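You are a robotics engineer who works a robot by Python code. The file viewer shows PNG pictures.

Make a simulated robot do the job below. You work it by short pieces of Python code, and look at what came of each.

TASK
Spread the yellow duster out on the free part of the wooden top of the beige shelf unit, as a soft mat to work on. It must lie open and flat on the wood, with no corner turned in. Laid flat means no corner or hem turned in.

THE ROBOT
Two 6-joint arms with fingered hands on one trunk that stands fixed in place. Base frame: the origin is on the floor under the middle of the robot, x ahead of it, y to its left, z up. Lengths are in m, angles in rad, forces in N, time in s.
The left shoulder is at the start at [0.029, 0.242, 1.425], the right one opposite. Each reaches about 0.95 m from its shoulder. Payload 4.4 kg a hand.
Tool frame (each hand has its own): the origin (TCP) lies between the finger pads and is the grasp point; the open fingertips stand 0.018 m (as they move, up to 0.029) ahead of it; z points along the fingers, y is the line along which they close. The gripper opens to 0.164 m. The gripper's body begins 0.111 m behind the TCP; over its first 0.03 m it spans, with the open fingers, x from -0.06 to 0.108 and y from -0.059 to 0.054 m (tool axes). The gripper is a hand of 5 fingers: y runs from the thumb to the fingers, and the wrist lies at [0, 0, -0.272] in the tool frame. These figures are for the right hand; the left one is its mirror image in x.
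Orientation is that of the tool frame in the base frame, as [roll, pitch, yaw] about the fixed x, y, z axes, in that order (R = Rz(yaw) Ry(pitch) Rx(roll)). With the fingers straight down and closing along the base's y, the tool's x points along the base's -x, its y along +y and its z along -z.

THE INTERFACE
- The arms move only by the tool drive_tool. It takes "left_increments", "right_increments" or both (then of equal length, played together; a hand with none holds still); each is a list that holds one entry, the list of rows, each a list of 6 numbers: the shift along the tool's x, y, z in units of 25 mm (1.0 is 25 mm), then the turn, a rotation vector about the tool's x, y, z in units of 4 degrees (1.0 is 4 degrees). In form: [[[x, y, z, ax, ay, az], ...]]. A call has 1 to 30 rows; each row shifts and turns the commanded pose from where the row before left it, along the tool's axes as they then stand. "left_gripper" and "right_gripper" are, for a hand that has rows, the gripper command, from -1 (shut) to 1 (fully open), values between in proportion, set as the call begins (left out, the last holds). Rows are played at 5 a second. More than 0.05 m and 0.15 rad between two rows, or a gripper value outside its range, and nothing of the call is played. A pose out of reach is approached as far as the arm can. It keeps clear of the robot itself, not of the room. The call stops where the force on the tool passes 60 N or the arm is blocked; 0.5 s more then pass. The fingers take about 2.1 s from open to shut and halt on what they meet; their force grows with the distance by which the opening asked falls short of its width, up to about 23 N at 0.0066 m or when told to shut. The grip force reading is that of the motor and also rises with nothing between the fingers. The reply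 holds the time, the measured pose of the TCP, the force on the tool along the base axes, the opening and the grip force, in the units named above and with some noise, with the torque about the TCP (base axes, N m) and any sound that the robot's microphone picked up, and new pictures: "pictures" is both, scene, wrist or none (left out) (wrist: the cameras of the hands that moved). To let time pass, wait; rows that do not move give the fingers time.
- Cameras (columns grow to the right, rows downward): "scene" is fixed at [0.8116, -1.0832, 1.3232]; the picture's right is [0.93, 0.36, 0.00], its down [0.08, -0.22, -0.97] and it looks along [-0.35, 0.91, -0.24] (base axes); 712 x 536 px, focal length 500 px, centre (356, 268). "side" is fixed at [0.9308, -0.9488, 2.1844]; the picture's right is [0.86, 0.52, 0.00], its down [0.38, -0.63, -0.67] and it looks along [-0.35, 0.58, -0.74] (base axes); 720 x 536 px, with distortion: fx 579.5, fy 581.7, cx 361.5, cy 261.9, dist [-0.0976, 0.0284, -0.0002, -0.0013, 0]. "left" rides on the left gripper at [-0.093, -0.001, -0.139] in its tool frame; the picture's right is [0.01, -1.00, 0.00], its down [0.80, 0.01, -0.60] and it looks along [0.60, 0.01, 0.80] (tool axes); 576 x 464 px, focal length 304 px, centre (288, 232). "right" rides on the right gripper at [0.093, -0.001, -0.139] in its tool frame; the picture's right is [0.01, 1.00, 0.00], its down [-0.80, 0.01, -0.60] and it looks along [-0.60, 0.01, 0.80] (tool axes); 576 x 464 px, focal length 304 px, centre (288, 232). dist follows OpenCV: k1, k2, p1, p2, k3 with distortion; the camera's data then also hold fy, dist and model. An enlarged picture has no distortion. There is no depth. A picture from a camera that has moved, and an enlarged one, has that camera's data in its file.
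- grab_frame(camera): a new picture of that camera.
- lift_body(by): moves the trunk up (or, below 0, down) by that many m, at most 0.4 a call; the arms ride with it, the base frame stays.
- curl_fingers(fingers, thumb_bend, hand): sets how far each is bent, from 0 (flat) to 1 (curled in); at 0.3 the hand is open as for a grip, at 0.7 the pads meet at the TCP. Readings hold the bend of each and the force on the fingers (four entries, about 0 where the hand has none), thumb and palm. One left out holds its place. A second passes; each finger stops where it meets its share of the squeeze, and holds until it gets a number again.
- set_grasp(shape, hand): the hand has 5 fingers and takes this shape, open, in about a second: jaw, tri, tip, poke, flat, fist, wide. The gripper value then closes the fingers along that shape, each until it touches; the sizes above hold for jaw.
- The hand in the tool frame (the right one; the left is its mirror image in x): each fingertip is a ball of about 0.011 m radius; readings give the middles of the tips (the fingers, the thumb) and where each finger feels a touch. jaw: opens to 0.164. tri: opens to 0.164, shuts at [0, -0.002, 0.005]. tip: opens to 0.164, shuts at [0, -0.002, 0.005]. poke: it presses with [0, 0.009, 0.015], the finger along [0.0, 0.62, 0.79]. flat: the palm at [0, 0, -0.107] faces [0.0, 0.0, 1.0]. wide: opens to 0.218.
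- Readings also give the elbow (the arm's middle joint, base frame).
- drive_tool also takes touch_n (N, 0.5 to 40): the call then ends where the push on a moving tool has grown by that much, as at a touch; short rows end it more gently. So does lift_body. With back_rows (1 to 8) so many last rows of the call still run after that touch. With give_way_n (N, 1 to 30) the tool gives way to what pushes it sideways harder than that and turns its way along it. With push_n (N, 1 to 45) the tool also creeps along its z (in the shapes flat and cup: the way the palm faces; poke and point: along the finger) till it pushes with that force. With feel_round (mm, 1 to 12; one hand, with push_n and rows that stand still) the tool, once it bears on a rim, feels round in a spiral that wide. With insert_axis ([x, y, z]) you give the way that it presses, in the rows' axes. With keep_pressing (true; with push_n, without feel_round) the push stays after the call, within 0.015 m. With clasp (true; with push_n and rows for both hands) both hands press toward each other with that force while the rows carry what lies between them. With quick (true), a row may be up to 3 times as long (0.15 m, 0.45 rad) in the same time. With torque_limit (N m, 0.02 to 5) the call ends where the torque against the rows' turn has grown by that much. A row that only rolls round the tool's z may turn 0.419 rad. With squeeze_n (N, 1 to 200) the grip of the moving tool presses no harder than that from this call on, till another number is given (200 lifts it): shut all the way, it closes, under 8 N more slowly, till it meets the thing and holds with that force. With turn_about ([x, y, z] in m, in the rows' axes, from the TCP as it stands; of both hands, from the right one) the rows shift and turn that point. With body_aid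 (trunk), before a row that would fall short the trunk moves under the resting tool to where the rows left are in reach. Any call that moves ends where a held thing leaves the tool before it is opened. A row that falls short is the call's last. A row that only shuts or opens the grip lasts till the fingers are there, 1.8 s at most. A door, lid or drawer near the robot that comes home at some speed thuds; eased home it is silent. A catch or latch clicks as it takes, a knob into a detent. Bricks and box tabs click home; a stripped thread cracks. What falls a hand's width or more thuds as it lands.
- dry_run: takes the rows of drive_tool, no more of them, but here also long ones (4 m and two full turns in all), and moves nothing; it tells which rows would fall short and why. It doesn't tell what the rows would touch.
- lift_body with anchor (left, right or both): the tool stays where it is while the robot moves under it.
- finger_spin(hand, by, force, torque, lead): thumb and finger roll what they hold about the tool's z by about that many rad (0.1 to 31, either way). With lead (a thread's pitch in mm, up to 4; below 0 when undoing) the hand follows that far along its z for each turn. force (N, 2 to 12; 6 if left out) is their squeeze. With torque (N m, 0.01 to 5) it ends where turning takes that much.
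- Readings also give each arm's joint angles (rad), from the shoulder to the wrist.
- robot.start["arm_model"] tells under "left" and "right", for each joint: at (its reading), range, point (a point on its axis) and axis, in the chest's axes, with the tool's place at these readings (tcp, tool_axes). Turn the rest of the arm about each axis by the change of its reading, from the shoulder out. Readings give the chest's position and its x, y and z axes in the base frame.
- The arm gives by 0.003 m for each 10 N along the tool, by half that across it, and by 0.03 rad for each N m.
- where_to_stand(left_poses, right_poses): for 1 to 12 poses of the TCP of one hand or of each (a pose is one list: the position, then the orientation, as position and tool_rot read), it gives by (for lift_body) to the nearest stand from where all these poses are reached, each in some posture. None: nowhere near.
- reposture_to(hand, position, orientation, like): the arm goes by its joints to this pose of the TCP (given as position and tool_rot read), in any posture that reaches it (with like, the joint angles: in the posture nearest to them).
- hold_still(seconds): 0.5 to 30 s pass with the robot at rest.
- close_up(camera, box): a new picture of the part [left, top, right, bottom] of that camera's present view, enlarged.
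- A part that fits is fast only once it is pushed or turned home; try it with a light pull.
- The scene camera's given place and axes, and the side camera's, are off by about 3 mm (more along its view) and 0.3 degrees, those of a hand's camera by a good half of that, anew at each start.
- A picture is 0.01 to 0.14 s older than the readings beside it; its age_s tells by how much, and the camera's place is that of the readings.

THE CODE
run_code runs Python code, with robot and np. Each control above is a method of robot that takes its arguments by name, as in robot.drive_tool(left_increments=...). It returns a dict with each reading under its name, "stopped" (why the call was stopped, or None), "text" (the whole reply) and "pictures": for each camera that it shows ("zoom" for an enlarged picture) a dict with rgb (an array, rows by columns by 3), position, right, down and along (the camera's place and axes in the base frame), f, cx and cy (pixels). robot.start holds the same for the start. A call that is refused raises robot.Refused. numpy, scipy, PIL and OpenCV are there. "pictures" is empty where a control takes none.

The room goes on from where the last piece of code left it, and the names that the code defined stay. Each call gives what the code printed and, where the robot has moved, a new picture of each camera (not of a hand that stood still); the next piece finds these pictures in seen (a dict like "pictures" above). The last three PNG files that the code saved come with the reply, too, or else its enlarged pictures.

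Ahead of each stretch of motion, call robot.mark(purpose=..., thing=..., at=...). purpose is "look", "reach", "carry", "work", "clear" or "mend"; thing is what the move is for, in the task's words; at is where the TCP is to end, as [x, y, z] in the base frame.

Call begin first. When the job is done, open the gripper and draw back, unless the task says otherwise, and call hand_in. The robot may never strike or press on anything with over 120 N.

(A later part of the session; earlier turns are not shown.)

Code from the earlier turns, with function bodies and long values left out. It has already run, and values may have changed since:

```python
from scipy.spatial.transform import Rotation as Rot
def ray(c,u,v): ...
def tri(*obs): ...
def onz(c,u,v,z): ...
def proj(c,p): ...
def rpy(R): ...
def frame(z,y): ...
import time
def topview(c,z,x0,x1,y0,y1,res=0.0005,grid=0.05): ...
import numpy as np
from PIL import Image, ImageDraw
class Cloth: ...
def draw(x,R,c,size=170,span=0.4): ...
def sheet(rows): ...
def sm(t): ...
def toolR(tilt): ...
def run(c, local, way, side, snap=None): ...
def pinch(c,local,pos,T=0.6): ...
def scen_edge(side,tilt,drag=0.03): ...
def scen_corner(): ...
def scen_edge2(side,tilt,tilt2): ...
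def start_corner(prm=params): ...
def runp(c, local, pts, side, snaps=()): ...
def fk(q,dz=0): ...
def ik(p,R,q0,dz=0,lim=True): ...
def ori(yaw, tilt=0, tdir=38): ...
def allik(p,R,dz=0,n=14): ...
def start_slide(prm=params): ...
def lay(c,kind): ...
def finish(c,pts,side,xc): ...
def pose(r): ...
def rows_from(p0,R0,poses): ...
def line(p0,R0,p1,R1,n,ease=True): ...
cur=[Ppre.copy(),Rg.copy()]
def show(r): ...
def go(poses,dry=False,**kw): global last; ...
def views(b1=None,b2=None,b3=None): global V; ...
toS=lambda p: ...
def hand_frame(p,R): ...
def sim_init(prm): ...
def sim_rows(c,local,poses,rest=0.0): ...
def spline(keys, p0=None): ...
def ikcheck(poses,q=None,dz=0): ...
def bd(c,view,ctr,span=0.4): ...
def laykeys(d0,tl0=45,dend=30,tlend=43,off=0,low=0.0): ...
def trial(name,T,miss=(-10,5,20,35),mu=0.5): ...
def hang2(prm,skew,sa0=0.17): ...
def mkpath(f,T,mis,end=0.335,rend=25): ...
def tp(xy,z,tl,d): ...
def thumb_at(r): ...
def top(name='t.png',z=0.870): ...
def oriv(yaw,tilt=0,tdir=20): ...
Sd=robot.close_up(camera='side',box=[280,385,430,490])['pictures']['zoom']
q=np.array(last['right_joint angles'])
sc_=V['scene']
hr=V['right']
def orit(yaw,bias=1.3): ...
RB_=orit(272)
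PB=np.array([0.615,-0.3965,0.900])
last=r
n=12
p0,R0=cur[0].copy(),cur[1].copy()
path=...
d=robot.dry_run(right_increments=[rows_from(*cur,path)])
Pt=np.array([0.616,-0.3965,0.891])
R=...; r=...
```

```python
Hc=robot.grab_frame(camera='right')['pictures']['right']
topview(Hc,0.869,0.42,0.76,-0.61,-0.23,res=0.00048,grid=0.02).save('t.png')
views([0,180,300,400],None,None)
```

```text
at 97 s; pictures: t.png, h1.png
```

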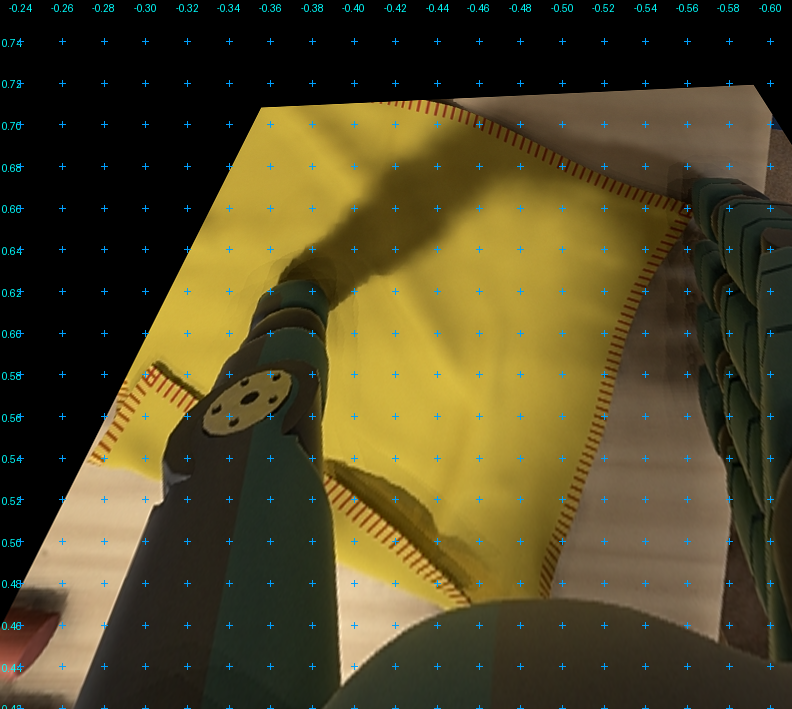

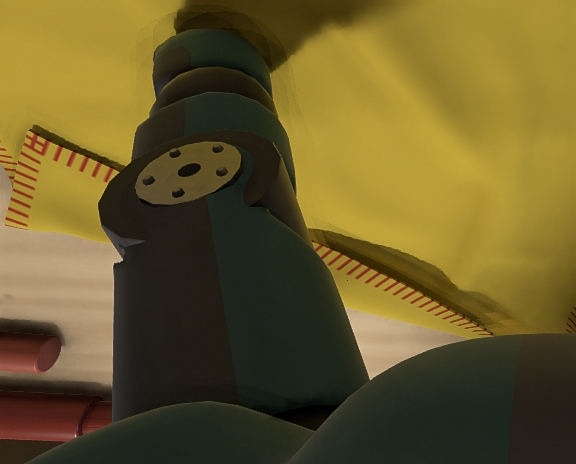

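```python
RD_=orit(157);PD=np.array([0.599,-0.3565,0.901]);p0=cur[0].copy()
bs=np.cumsum([0.0,0.3]+[1]*13+[0.7,0.3]);bs/=bs[-1];path=[]
for k,b in enumerate(bs):
    a=(k+1)/len(bs);z=np.interp(a,[0,0.06,0.12,0.2,0.7,0.88,1],[p0[2],p0[2]+0.014,0.92,0.93,0.928,0.912,PD[2]])
    path.append((np.r_[p0[:2]+(PD[:2]-p0[:2])*b,z],orit(272-115*b)))
uy=np.array([np.cos(np.radians(157)),np.sin(np.radians(157)),0]);shiftD=np.array([0.05,0.004,0])+uy*0.078
test=path+[(PD-[0,0,0.014],RD_),(PD-[0,0,0.014]+shiftD/2,RD_),(PD-[0,0,0.014]+shiftD,RD_),(PD+[0,0,0.03]+shiftD,RD_)]
ikcheck(test,dz=-0.05)
d=robot.dry_run(right_increments=[rows_from(*cur,test)]);print(d['text'])
if 'every row is in reach' in d['text']:
    robot.mark(purpose='mend',thing='yellow duster, left corner turned in',at=PD.tolist())
    r=go(path[:3])
    r=go(path[3:],right_gripper=-0.9)
    Hc=robot.grab_frame(camera='right')['pictures']['right']
    views(None,[260,330,520,525],None);top();topview(Hc,0.869,0.46,0.76,-0.52,-0.22,res=0.0004,grid=0.02).save('t2.png')
```

```text
max err 0.0 min [ 0.6   0.33  0.    0.72 -2.8   1.58 -1.8 ] max [ 0.79  0.57  0.    1.28 -2.68  1.91  0.49] max step 0.16
every row is in reach
right fingertips at the last pose, as now bent (base frame): [[0.475, -0.324, 0.924], [0.487, -0.297, 0.924], [0.498, -0.272, 0.924], [0.509, -0.245, 0.923], [0.668, -0.36, 0.922]]
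t 98.7 stopped None p [0.6166, -0.4601, 0.9241] rot [3.119, 0.003, -0.15] F [0.2, 0.4, 0.0] meanF None open 0.1626 grip 0.0 bend [0.3, 0.31] ff [0.0, 0.1, 0.1, 0.0, 0.0, 0.0]
  tips [[0.0428, 0.0931, 0.0058], [0.0142, 0.0928, 0.0061], [-0.0136, 0.0928, 0.0061], [-0.0431, 0.0926, 0.0063], [0.0006, -0.0959, 0.0036]] q [0.75, 0.564, 0.0, 0.885, -2.672, 1.691, -1.559]
   ["right joints allow a turn about the tool's z of: [4.538, -1.396]"]
t 102.0 stopped None p [0.5998, -0.3596, 0.8998] rot [3.114, -0.003, -1.977] F [0.5, -0.7, 0.1] meanF None open 0.0098 grip 0.0 bend [0.69, 0.68] ff [0.1, 0.0, 0.0, 0.0, 0.0, 0.0]
  tips [[0.0431, 0.0139, 0.006], [0.0136, 0.0133, 0.0064], [-0.0143, 0.0129, 0.0054], [-0.0432, 0.0129, 0.0059], [-0.0005, -0.0156, 0.0011]] q [0.663, 0.407, 0.0, 1.093, -2.742, 1.78, 0.417]
   ["right joints allow a turn about the tool's z of: [2.443, -3.316]"]
at 102 s; pictures: scene, right, side, h2.png, t.png, t2.png
```

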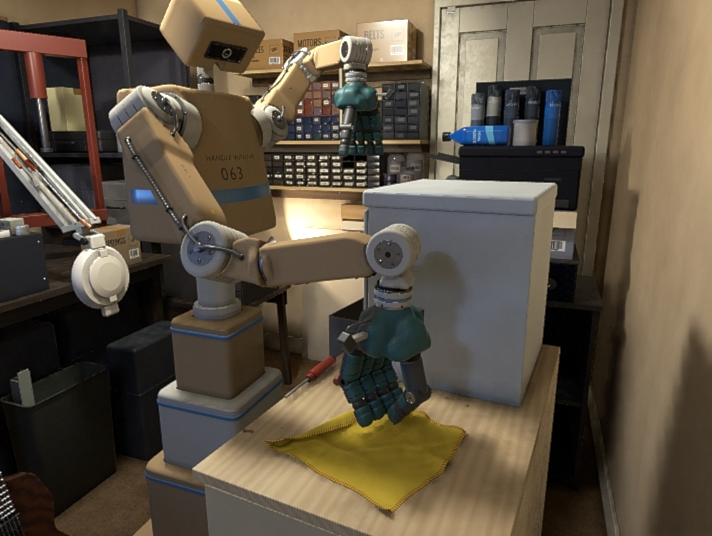

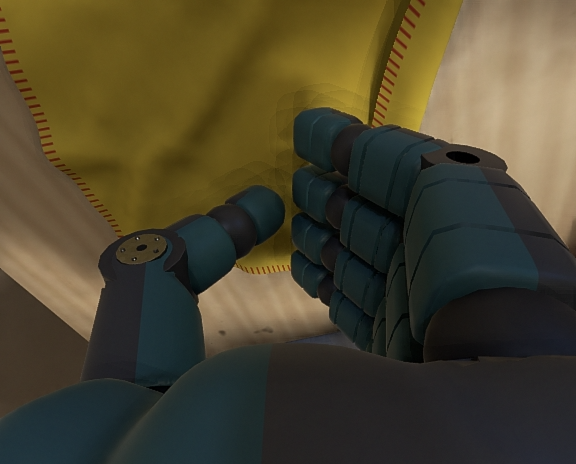

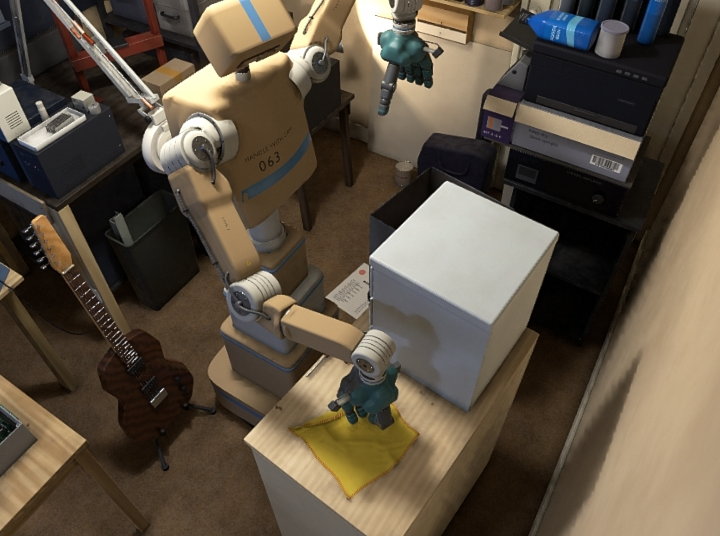

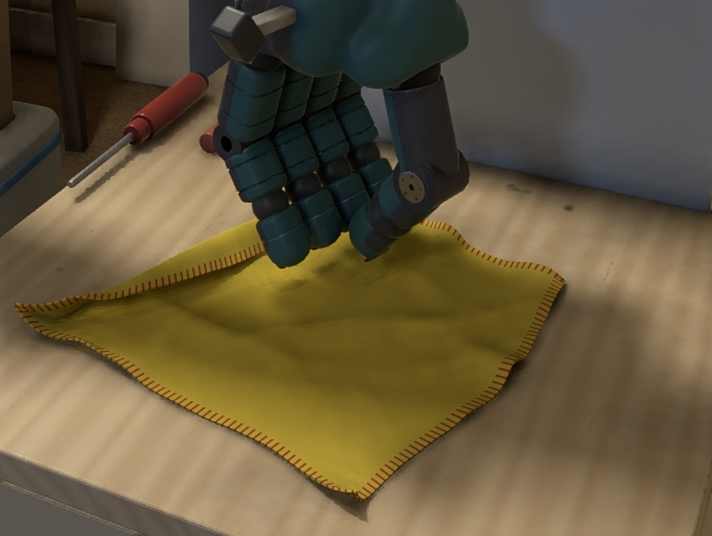

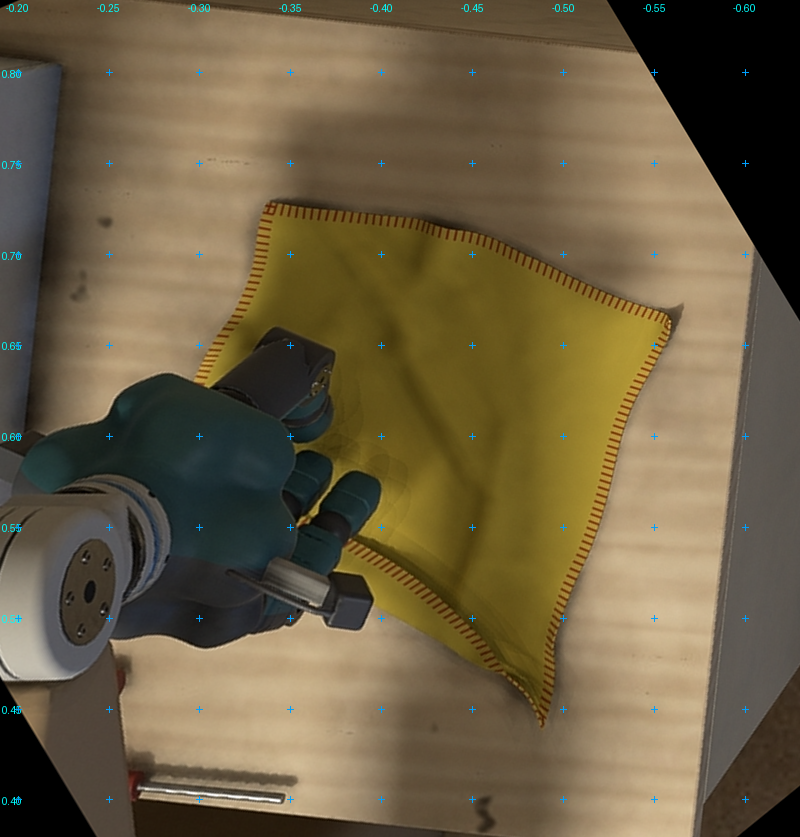

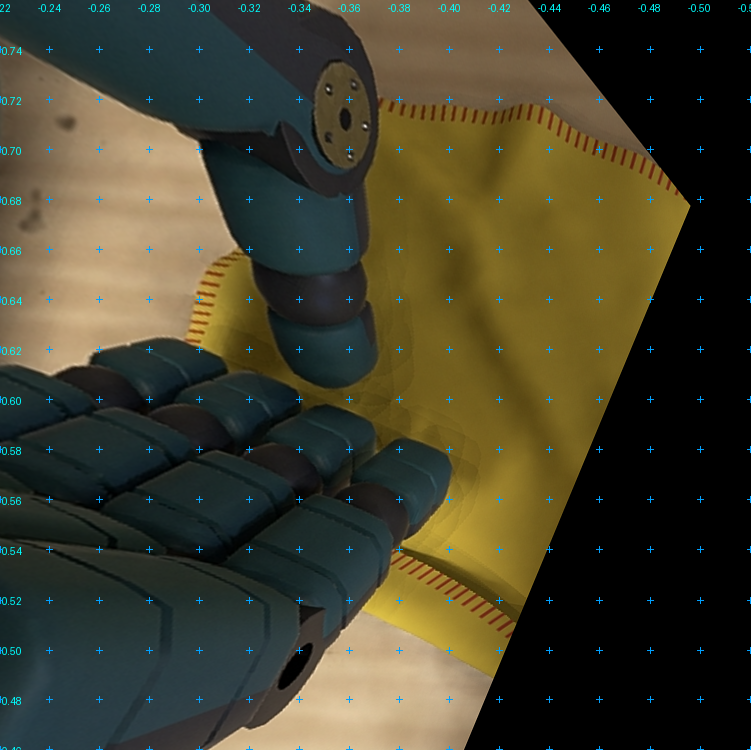

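```python
Pt=np.array([0.599,-0.3545,0.891])
r=go(line(*cur,Pt,RD_,2,False)+[(Pt-[0,0,0.001*k],RD_) for k in range(1,11)],touch_n=3.0)
r=go([(cur[0].copy(),cur[1].copy())]*4,push_n=6.0)
p,R=pose(r);print('M tool',R.T@np.array(r['right_moment']))
if 3<r['right_mean force'][2]<9:
    Ps=cur[0].copy();Rs=cur[1].copy();shiftD=np.array([0.577,-0.3225,Ps[2]])-Ps;print(shiftD)
    robot.mark(purpose='mend',thing='yellow duster, left corner turned in',at=(Ps+shiftD).tolist())
    r=go([(Ps+shiftD*s/0.078,Rs) for s in (0.006,0.016,0.026,0.036,0.046,0.056,0.066,0.074,0.078,0.078)],right_gripper=1.0)
    p,R=pose(r);print('M tool',R.T@np.array(r['right_moment']))
    views(None,[260,330,540,536],None);top()
```

```text
t 103.8 stopped stopped in row 7 (right hand): the force on the tool changed by as much as was asked; the commanded pose now lies on the row's line, as far along as the tool got p [0.599, -0.3556, 0.889] rot [3.118, -0.001, -1.975] F [0.2, 0.0, 1.7] meanF None open 0.0095 grip 0.2 bend [0.68, 0.68] ff [0.0, 0.0, 0.1, 0.0, 0.1, 0.0]
  tips [[0.0429, 0.0151, 0.0061], [0.0145, 0.0151, 0.0061], [-0.0136, 0.0148, 0.0061], [-0.0427, 0.0149, 0.006], [0.0001, -0.0175, 0.0033]] q [0.658, 0.394, 0.0, 1.075, -2.754, 1.756, 0.412]
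   ["right joints allow a turn about the tool's z of: [2.443, -3.316]", "stopped in row 7 (right hand): the force on the tool changed by as much as was asked; the commanded pose now lies on the row's line, as far along as the tool got"]
t 104.8 stopped None p [0.5994, -0.3557, 0.8891] rot [3.122, -0.003, -1.974] F [-0.5, -0.4, 5.4] meanF [-0.67, 0.0, 4.48] open 0.0081 grip 0.1 bend [0.68, 0.68] ff [0.0, 0.0, 0.0, 0.1, 0.1, 0.0]
  tips [[0.0429, 0.0151, 0.0061], [0.0145, 0.0151, 0.0061], [-0.0136, 0.0148, 0.0061], [-0.0427, 0.0149, 0.006], [0.0001, -0.0175, 0.0033]] q [0.658, 0.393, 0.0, 1.077, -2.758, 1.754, 0.412]
   ["right joints allow a turn about the tool's z of: [2.618, -3.316]"]
M tool [ 0.0538 -0.0016  0.0201]
[-0.0224  0.0332  0.    ]
t 106.9 stopped None p [0.5782, -0.3209, 0.8863] rot [3.129, -0.003, -1.975] F [-0.3, 0.0, 1.6] meanF None open 0.1637 grip 0.1 bend [0.3, 0.26] ff [0.0, 0.1, 0.0, 0.0, 0.1, 0.1]
  tips [[0.0427, 0.0929, 0.0071], [0.0154, 0.092, 0.0071], [-0.0135, 0.0932, 0.0061], [-0.0424, 0.0931, 0.0077], [-0.0001, -0.0983, 0.003]] q [0.583, 0.332, 0.0, 1.236, -2.803, 1.817, 0.471]
   ["right joints allow a turn about the tool's z of: [2.443, -3.316]"]
M tool [0.2178 0.0259 0.041 ]
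at 107 s; pictures: scene, right, side, h2.png, t.png
```

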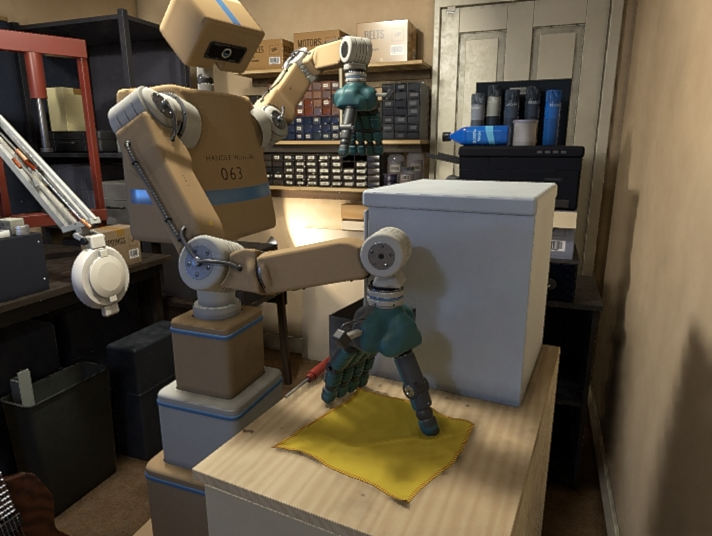

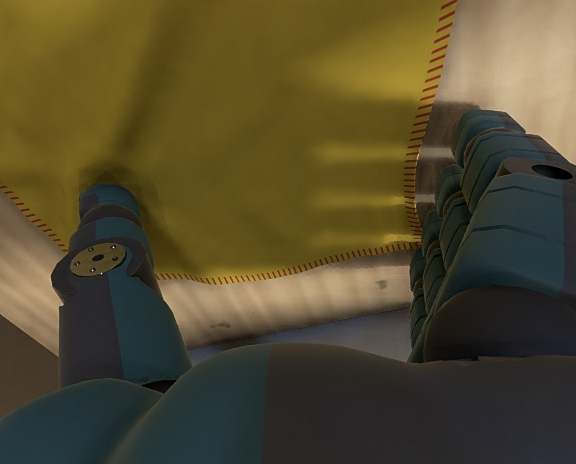

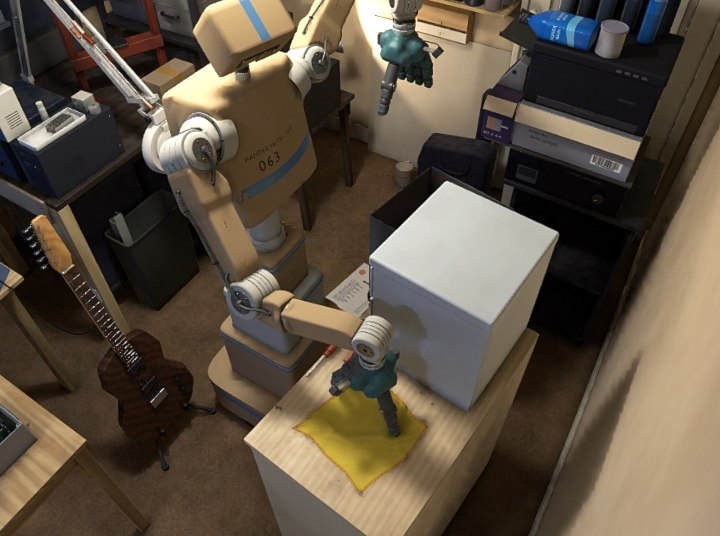

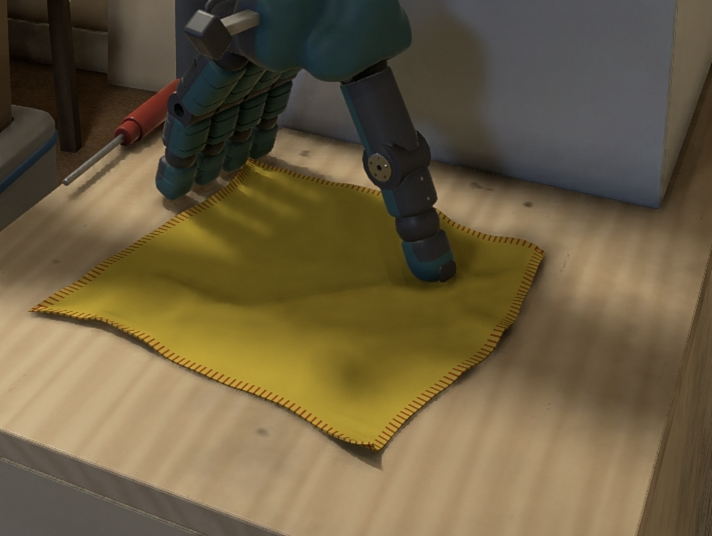

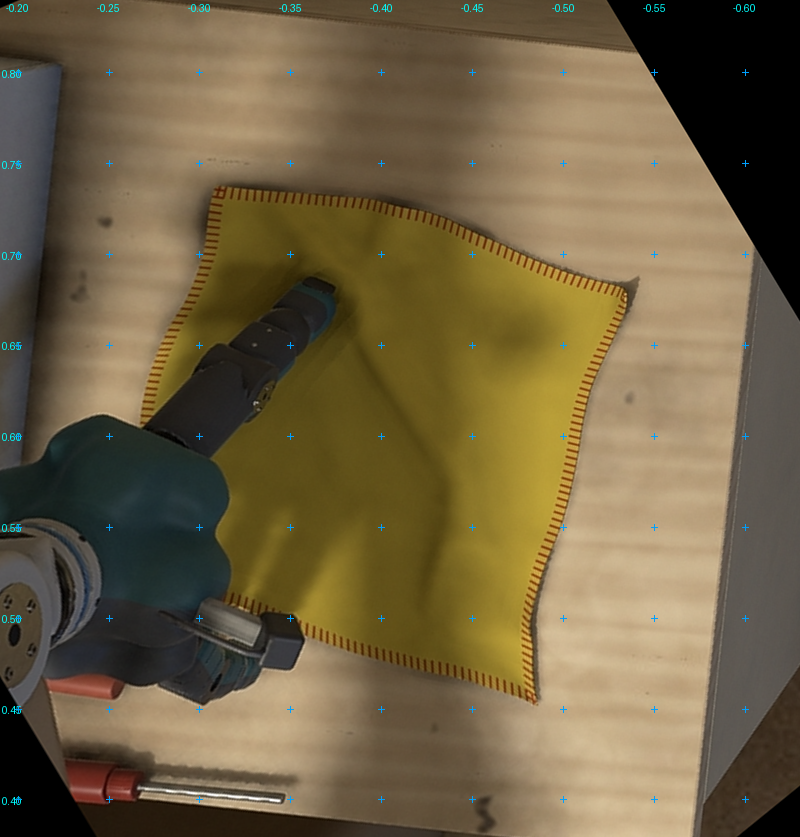

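```python
p0=cur[0].copy();Pu=np.array([0.555,-0.375,1.03])
path=[(p0+[0,0,0.008],cur[1]),(p0+[0,0,0.026],orit(157,0.8))]+[(np.r_[p0[:2]+(Pu[:2]-p0[:2])*b,p0[2]+z],ori(157,22*b2,15)) for b,z,b2 in [(0.05,0.05,0.15),(0.25,0.08,0.4),(0.55,0.11,0.7),(0.85,0.135,0.92),(1,0.144,1)]]
ikcheck(path,dz=-0.05)
d=robot.dry_run(right_increments=[rows_from(*cur,path)]);print(d['text'])
if 'every row is in reach' in d['text']:
    robot.mark(purpose='clear',thing='yellow duster',at=path[-1][0].tolist())
    r=go(path);time.sleep(1)
    Hc=robot.grab_frame(camera='right')['pictures']['right']
    views(None,[260,360,490,533],None);top();topview(Hc,0.869,0.42,0.78,-0.58,-0.2,res=0.0005,grid=0.02).save('t2.png')
```

```text
max err 0.0 min [ 0.36  0.34  0.    1.21 -2.8   1.71  0.47] max [ 0.61  0.73  0.    1.82 -2.33  1.89  0.7 ] max step 0.15
every row is in reach
right fingertips at the last pose, as now bent (base frame): [[0.462, -0.376, 0.986], [0.472, -0.35, 0.993], [0.482, -0.325, 0.999], [0.492, -0.298, 1.006], [0.642, -0.416, 1.057]]
t 109.0 stopped None p [0.5522, -0.3751, 1.0294] rot [-2.832, 0.23, -1.94] F [0.1, -0.2, -0.2] meanF None open 0.1631 grip 0.1 bend [0.3, 0.3] ff [0.0, 0.0, 0.0, 0.0, 0.1, 0.0]
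  tips [[0.0425, 0.0935, 0.0058], [0.0137, 0.0934, 0.0059], [-0.0141, 0.0931, 0.0064], [-0.0433, 0.0934, 0.0061], [-0.0004, -0.0967, 0.0033]] q [0.344, 0.74, 0.0, 1.85, -2.32, 1.707, 0.721]
   ["right joints allow a turn about the tool's z of: [2.269, -3.665]"]
at 109 s; pictures: scene, right, side, h2.png, t.png, t2.png
```

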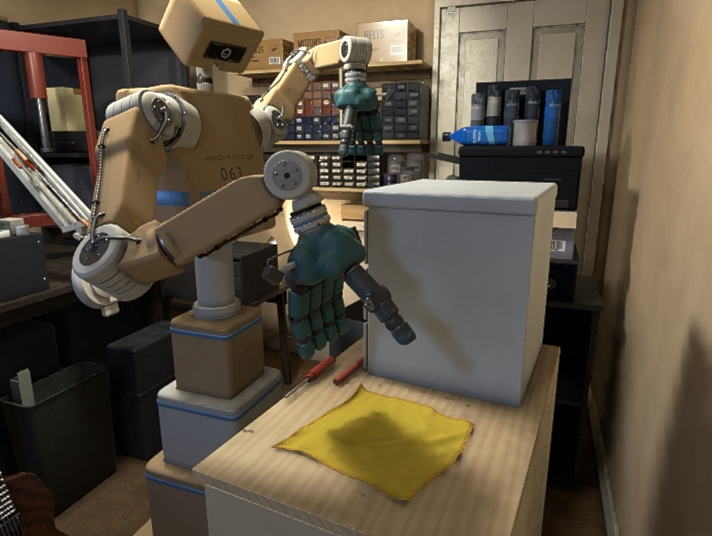

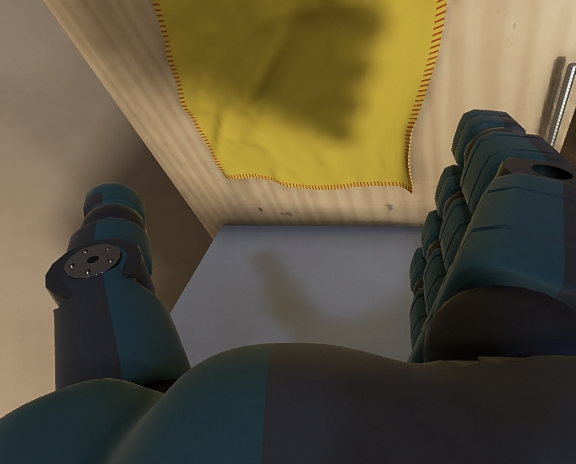

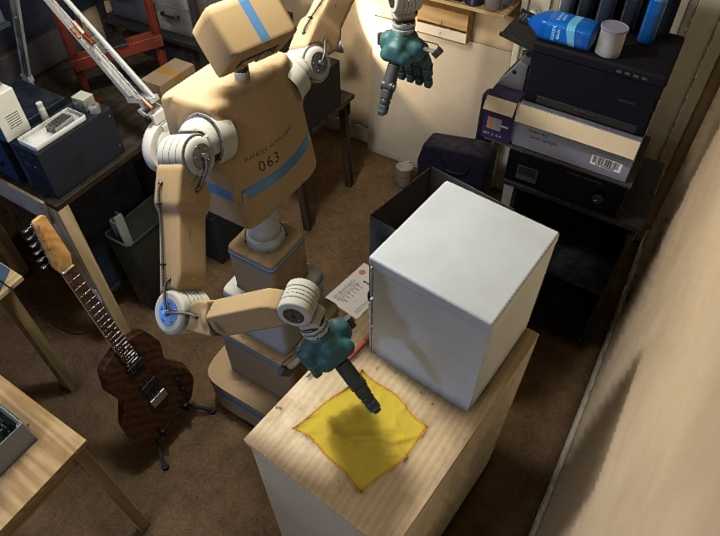

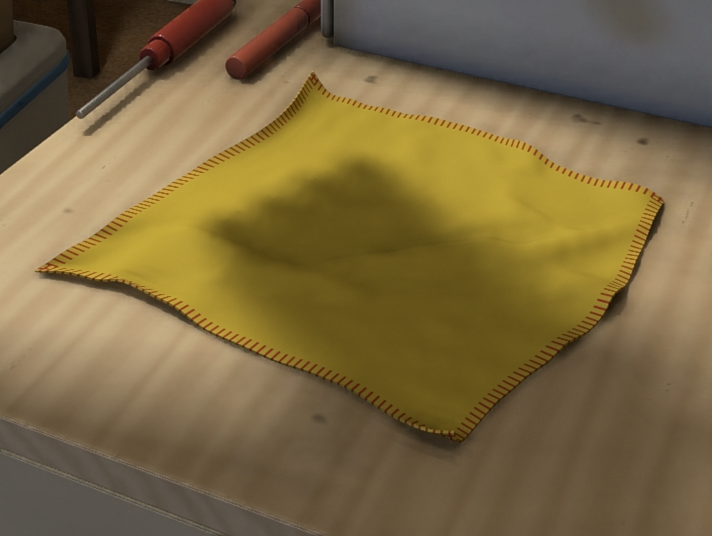

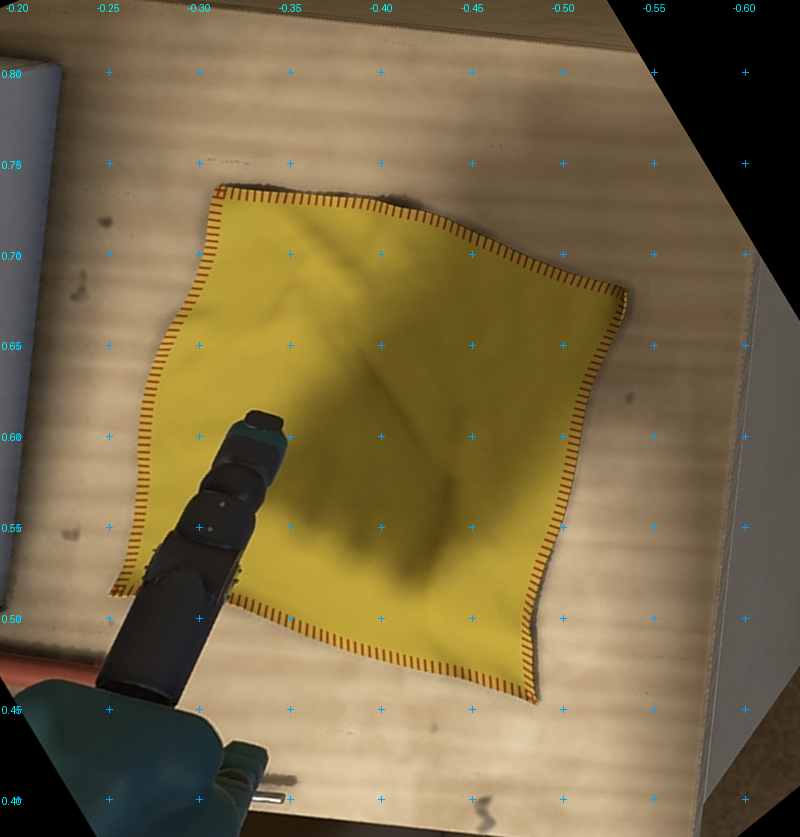

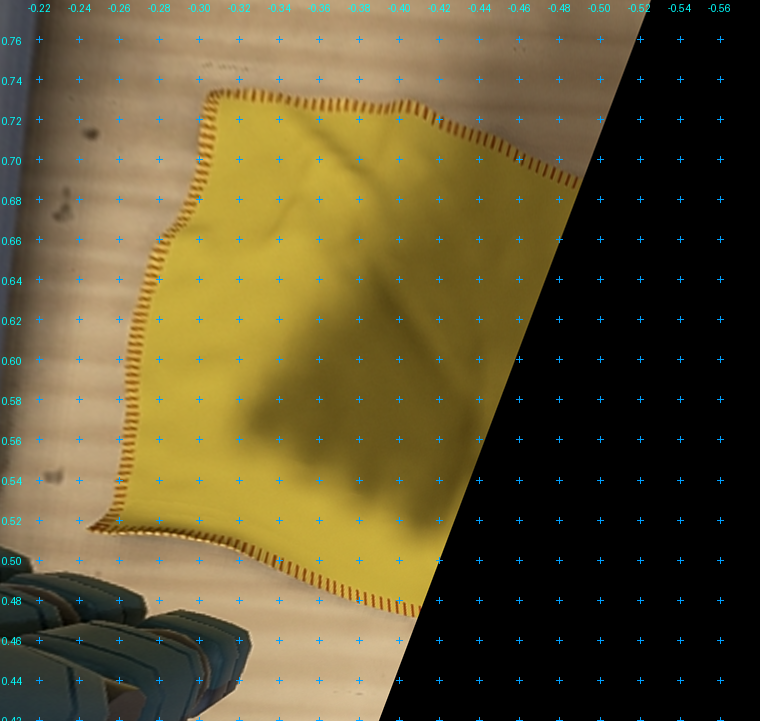

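```python
Z={}
for n,cam,box in [('Ds','scene',[325,368,405,428]),('Dd','side',[335,355,405,408]),('Dr','right',[360,130,450,205]),('Bs','scene',[360,462,440,522]),('Bd','side',[328,455,398,508]),('As','scene',[262,415,342,475])]:
    Z[n]=robot.close_up(camera=cam,box=box)['pictures']['zoom']
def pad(a):
    o=np.zeros((540,720,3),np.uint8);o[:a.shape[0],:a.shape[1]]=a;return o
Image.fromarray(np.hstack([pad(Z['Ds']['rgb']),pad(Z['Dd']['rgb'])])).save('h1.png')
Image.fromarray(np.hstack([pad(Z['Bs']['rgb']),pad(Z['Bd']['rgb'])])).save('h2.png')
Image.fromarray(np.hstack([pad(Z['As']['rgb']),pad(Z['Dr']['rgb'])])).save('h3.png')
```

```text
at 109 s; pictures: h1.png, h2.png, h3.png
```

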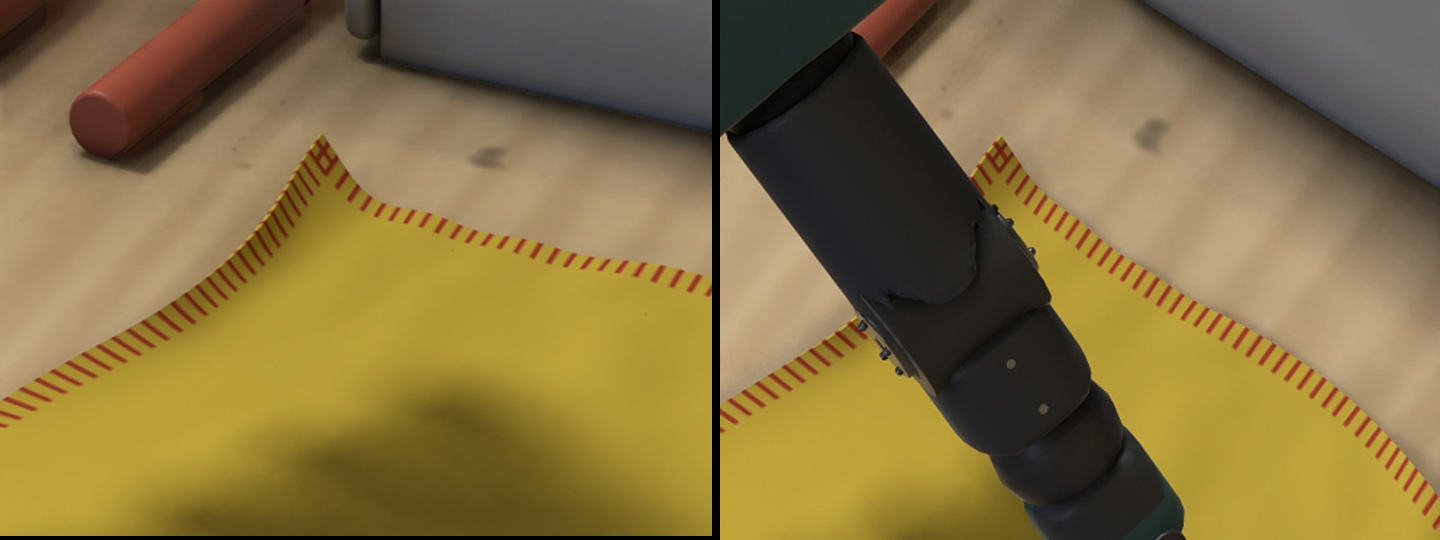

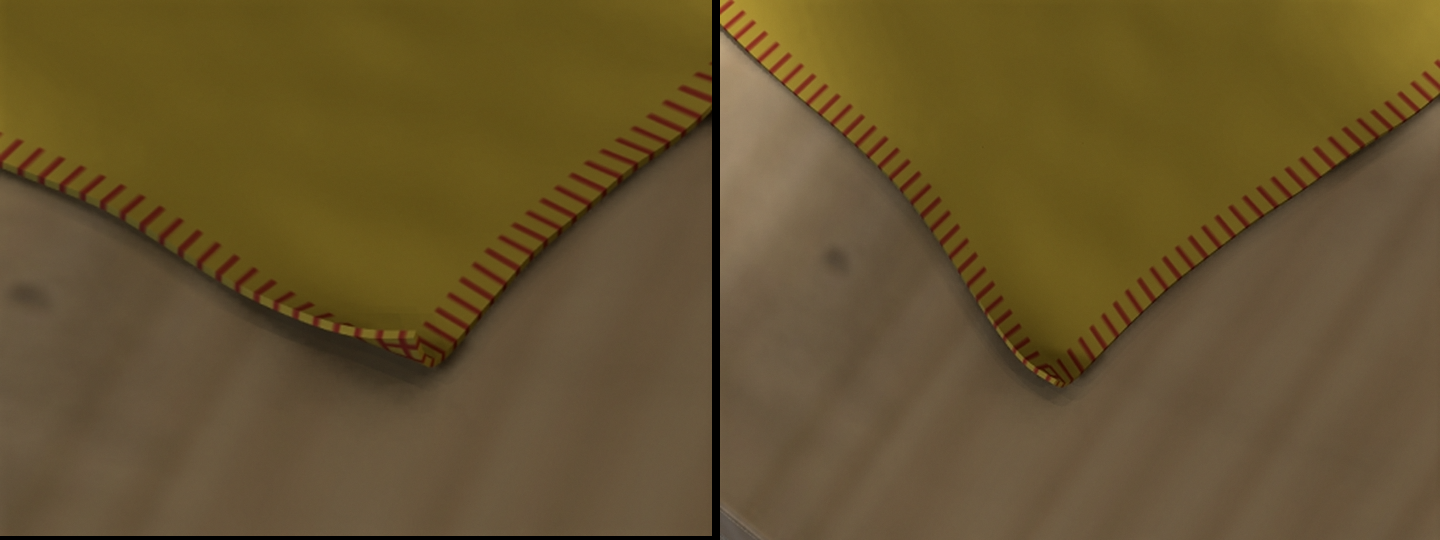

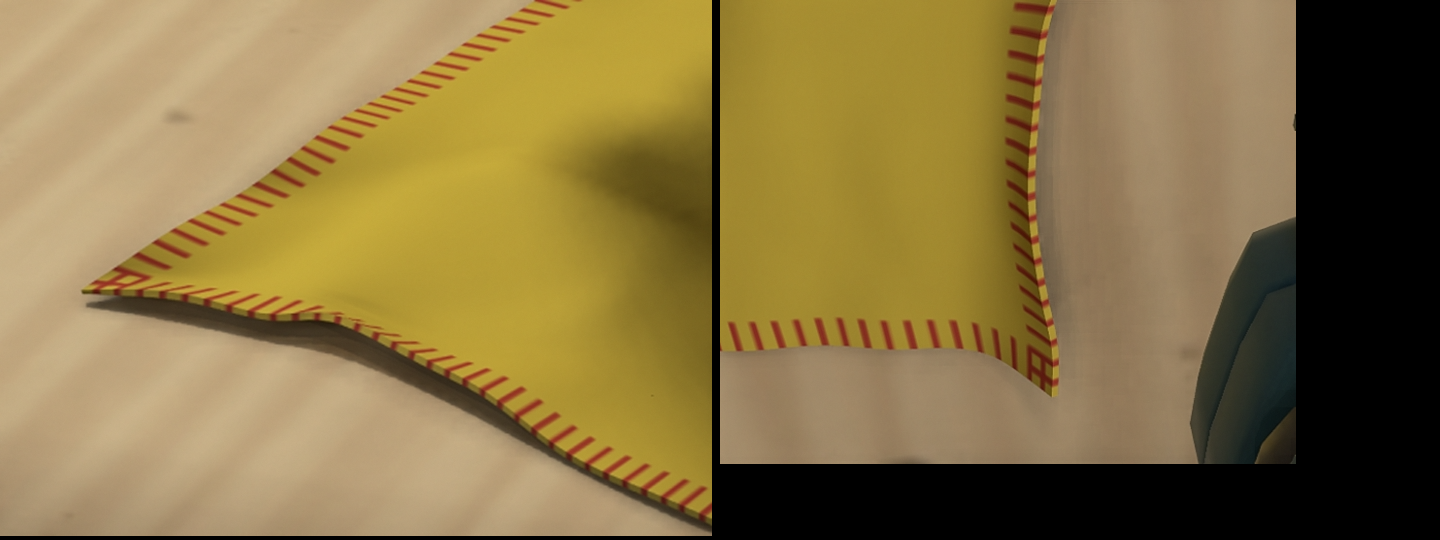

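```python
print('Dtip',tri((Z['Ds'],322,133),(Z['Dd'],1001-720,136),(Z['Dr'],1057-720,397)))
print('Dtip2',tri((Z['Ds'],322,133),(Z['Dd'],1001-720,136)),'knot',tri((Z['Ds'],488,157),(Z['Dd'],1151-720,135)))
print('Btip',tri((Z['Bs'],416,332),(Z['Bd'],1058-720,381)),'knot',tri((Z['Bs'],29,296),(Z['Bd'],836-720,260)))
for u,v in [(385,208),(240,255),(170,305)]:print(onz(Z['Ds'],u,v,0.867))
print('A',onz(Z['As'],82,291,0.87))
```

```text
Dtip (array([ 0.5122, -0.2555,  0.8819]), [0.0045, 0.0041, 0.0016])
Dtip2 (array([ 0.5121, -0.2562,  0.8814]), [0.0042, 0.0042]) knot (array([ 0.5409, -0.2283,  0.8676]), [0.0044, 0.0044])
Btip (array([ 0.6775, -0.5358,  0.8769]), [0.0034, 0.0034]) knot (array([ 0.617 , -0.5354,  0.8661]), [0.0032, 0.0032])
[ 0.5226 -0.2573  0.867 ]
[ 0.5009 -0.2877  0.867 ]
[ 0.4951 -0.3126  0.867 ]
A [ 0.4451 -0.4887  0.87  ]
at 109 s; pictures: none, as the robot has not moved
```

```python
RP=orit(152,-2.0);uy=np.array([np.cos(np.radians(152)),np.sin(np.radians(152)),0])
F4=np.array([-0.043,0.093,0.006])      # outer fingertip, tool frame
tgt=np.array([0.5125,-0.2585,0.866+0.002+0.0135]);PP=tgt-RP@F4;print(PP)
Pa=PP-uy*0.014+[0,0,0.022]
path=line(*cur,Pa,RP,7)+[(PP-uy*0.007+[0,0,0.012],RP),(PP-uy*0.002+[0,0,0.006],RP)]
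ikcheck(path,dz=-0.05)
d=robot.dry_run(right_increments=[rows_from(*cur,path+[(PP,RP)])]);print(d['text'])
if 'every row is in reach' in d['text']:
    robot.mark(purpose='work',thing='yellow duster, near left tip',at=PP.tolist())
    r=go(path)
    r=go([(PP+[0,0,0.005-0.001*k],RP) for k in range(1,11)],touch_n=3.0)
    r=go([(cur[0].copy(),cur[1].copy())]*8,push_n=8.0)
    p,R=pose(r);print('M tool',R.T@np.array(r['right_moment']),p+R@F4)
    views([330,100,500,290],[305,358,405,433],None)
```

```text
[ 0.5742 -0.34    0.8907]
max err 0.0 min [ 0.37  0.36  0.    1.25 -2.8   1.74  0.54] max [ 0.6   0.68  0.    1.79 -2.39  1.83  0.69] max step 0.11
every row is in reach
right fingertips at the last pose, as now bent (base frame): [[0.475, -0.335, 0.883], [0.488, -0.309, 0.883], [0.501, -0.285, 0.883], [0.515, -0.259, 0.883], [0.662, -0.385, 0.892]]
t 111.4 stopped None p [0.5778, -0.3392, 0.8964] rot [-3.109, 0.0, -2.054] F [0.4, 0.6, 0.2] meanF None open 0.1631 grip 0.0 bend [0.3, 0.3] ff [0.0, 0.0, 0.0, 0.1, 0.2, 0.0]
  tips [[0.0425, 0.0935, 0.0058], [0.0137, 0.0934, 0.0059], [-0.0141, 0.0931, 0.0064], [-0.0433, 0.0934, 0.0061], [-0.0004, -0.0967, 0.0033]] q [0.555, 0.365, 0.0, 1.302, -2.793, 1.813, 0.548]
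   ["right joints allow a turn about the tool's z of: [2.443, -3.491]"]
t 114.1 stopped stopped in row 10 (right hand): the force on the tool changed by as much as was asked; the commanded pose now lies on the row's line, as far along as the tool got p [0.5768, -0.3392, 0.889] rot [-3.11, 0.0, -2.054] F [-0.2, -0.4, 1.5] meanF None open 0.163 grip 0.1 bend [0.3, 0.3] ff [0.0, 0.0, 0.0, 0.0, 0.0, 0.1]
  tips [[0.0425, 0.0935, 0.0058], [0.0137, 0.0934, 0.0059], [-0.0141, 0.0931, 0.0064], [-0.0433, 0.0934, 0.0061], [-0.0004, -0.0967, 0.0033]] q [0.546, 0.363, 0.0, 1.293, -2.791, 1.799, 0.543]
   ["right joints allow a turn about the tool's z of: [2.443, -3.491]", "stopped in row 10 (right hand): the force on the tool changed by as much as was asked; the commanded pose now lies on the row's line, as far along as the tool got"]
t 116.0 stopped None p [0.5762, -0.3399, 0.8864] rot [-3.126, 0.007, -2.053] F [2.5, -1.6, 7.2] meanF [0.71, -1.03, 6.16] open 0.1632 grip 0.0 bend [0.3, 0.3] ff [0.5, 0.2, 0.1, 0.1, 0.0, 0.0]
  tips [[0.0425, 0.094, 0.0058], [0.0133, 0.0944, 0.0064], [-0.014, 0.0934, 0.006], [-0.0428, 0.0951, 0.0065], [-0.0004, -0.0967, 0.0033]] q [0.553, 0.367, 0.0, 1.267, -2.775, 1.792, 0.538]
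   ["right joints allow a turn about the tool's z of: [2.443, -3.491]"]
M tool [-0.6404 -0.2746 -0.0112] [ 0.5139 -0.2587  0.8793]
at 116 s; pictures: scene, right, side, h1.png, h2.png
```

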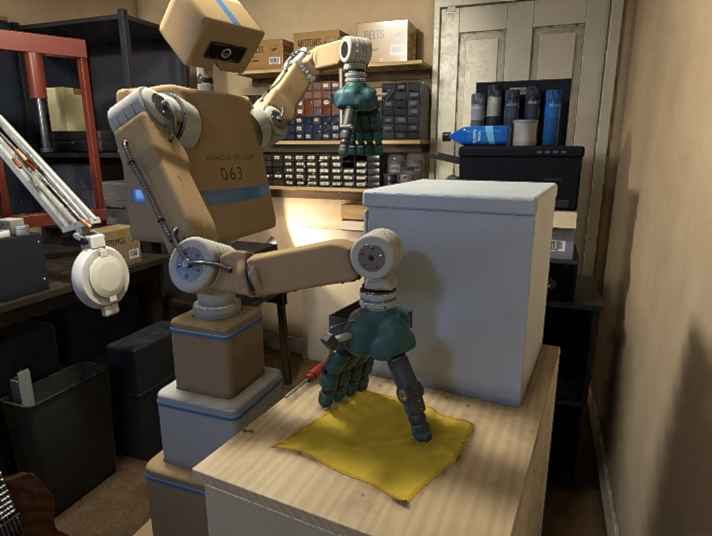

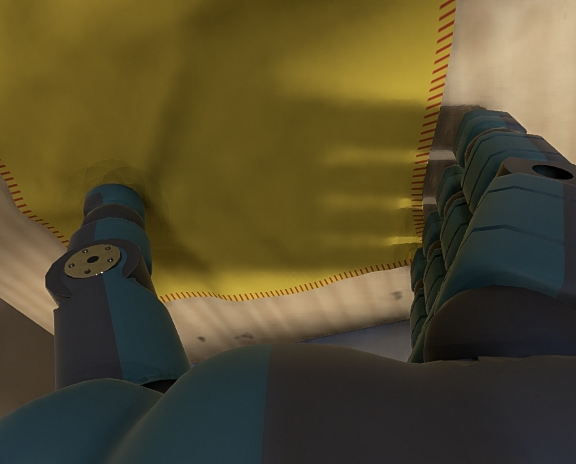

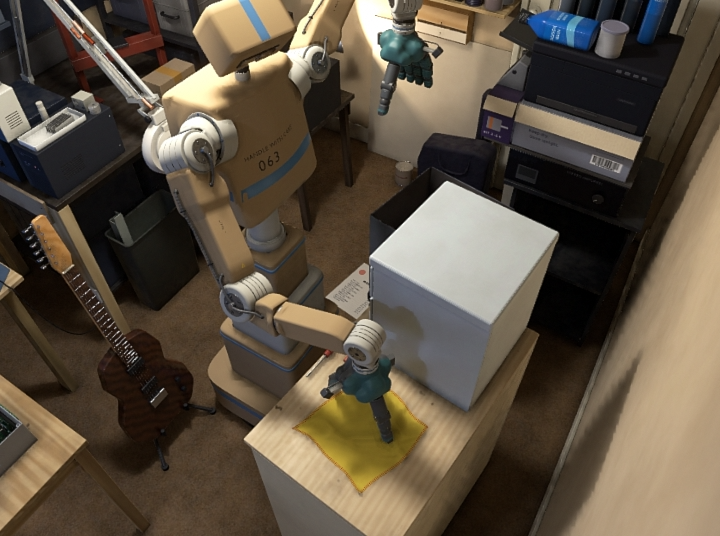

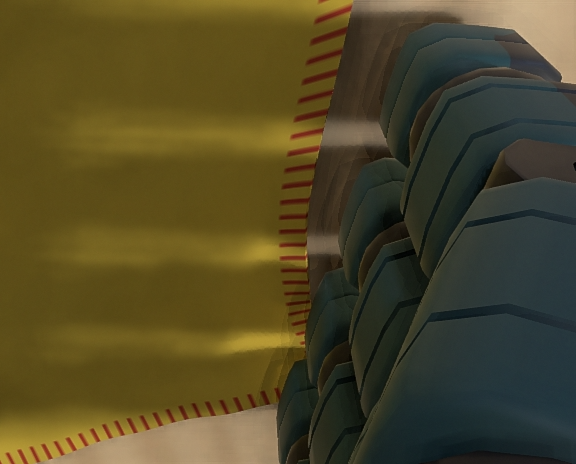

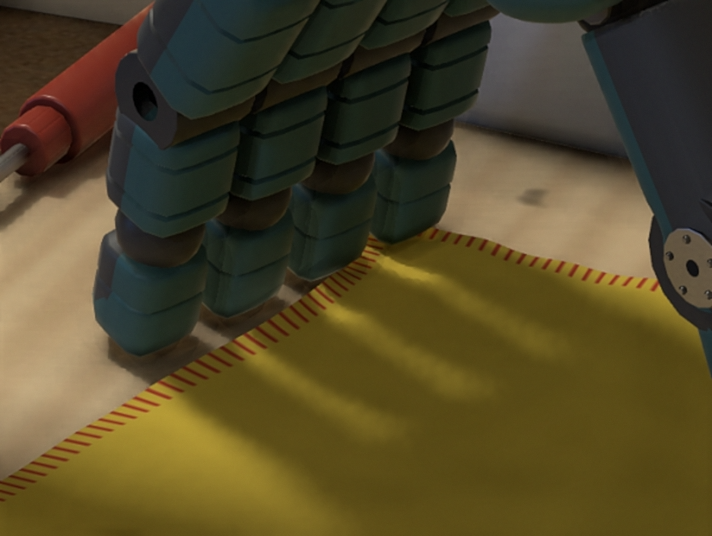

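```python
p0=cur[0].copy()
robot.mark(purpose='clear',thing='yellow duster',at=(p0+[0,0,0.04]).tolist())
r=go([(p0+[0,0,z],cur[1].copy()) for z in (0.006,0.018,0.032,0.04)]);time.sleep(1)
Z['Ds']=robot.close_up(camera='scene',box=[325,368,405,428])['pictures']['zoom'];Z['Dr']=robot.close_up(camera='right',box=[350,160,470,280])['pictures']['zoom']
Image.fromarray(np.hstack([pad(Z['Ds']['rgb']),pad(Z['Dr']['rgb'])])).save('h1.png')
```

```text
t 117.7 stopped None p [0.5748, -0.3405, 0.9212] rot [-3.107, 0.001, -2.051] F [0.5, -0.3, -0.5] meanF None open 0.1632 grip 0.0 bend [0.3, 0.3] ff [0.1, 0.1, 0.0, 0.0, 0.1, 0.1]
  tips [[0.0424, 0.0932, 0.0067], [0.0137, 0.0924, 0.0071], [-0.0138, 0.0932, 0.0077], [-0.0429, 0.0933, 0.0073], [-0.0004, -0.0967, 0.0033]] q [0.56, 0.387, 0.0, 1.367, -2.761, 1.88, 0.567]
   ["right joints allow a turn about the tool's z of: [2.443, -3.491]"]
at 118 s; pictures: scene, right, side, h1.png
```

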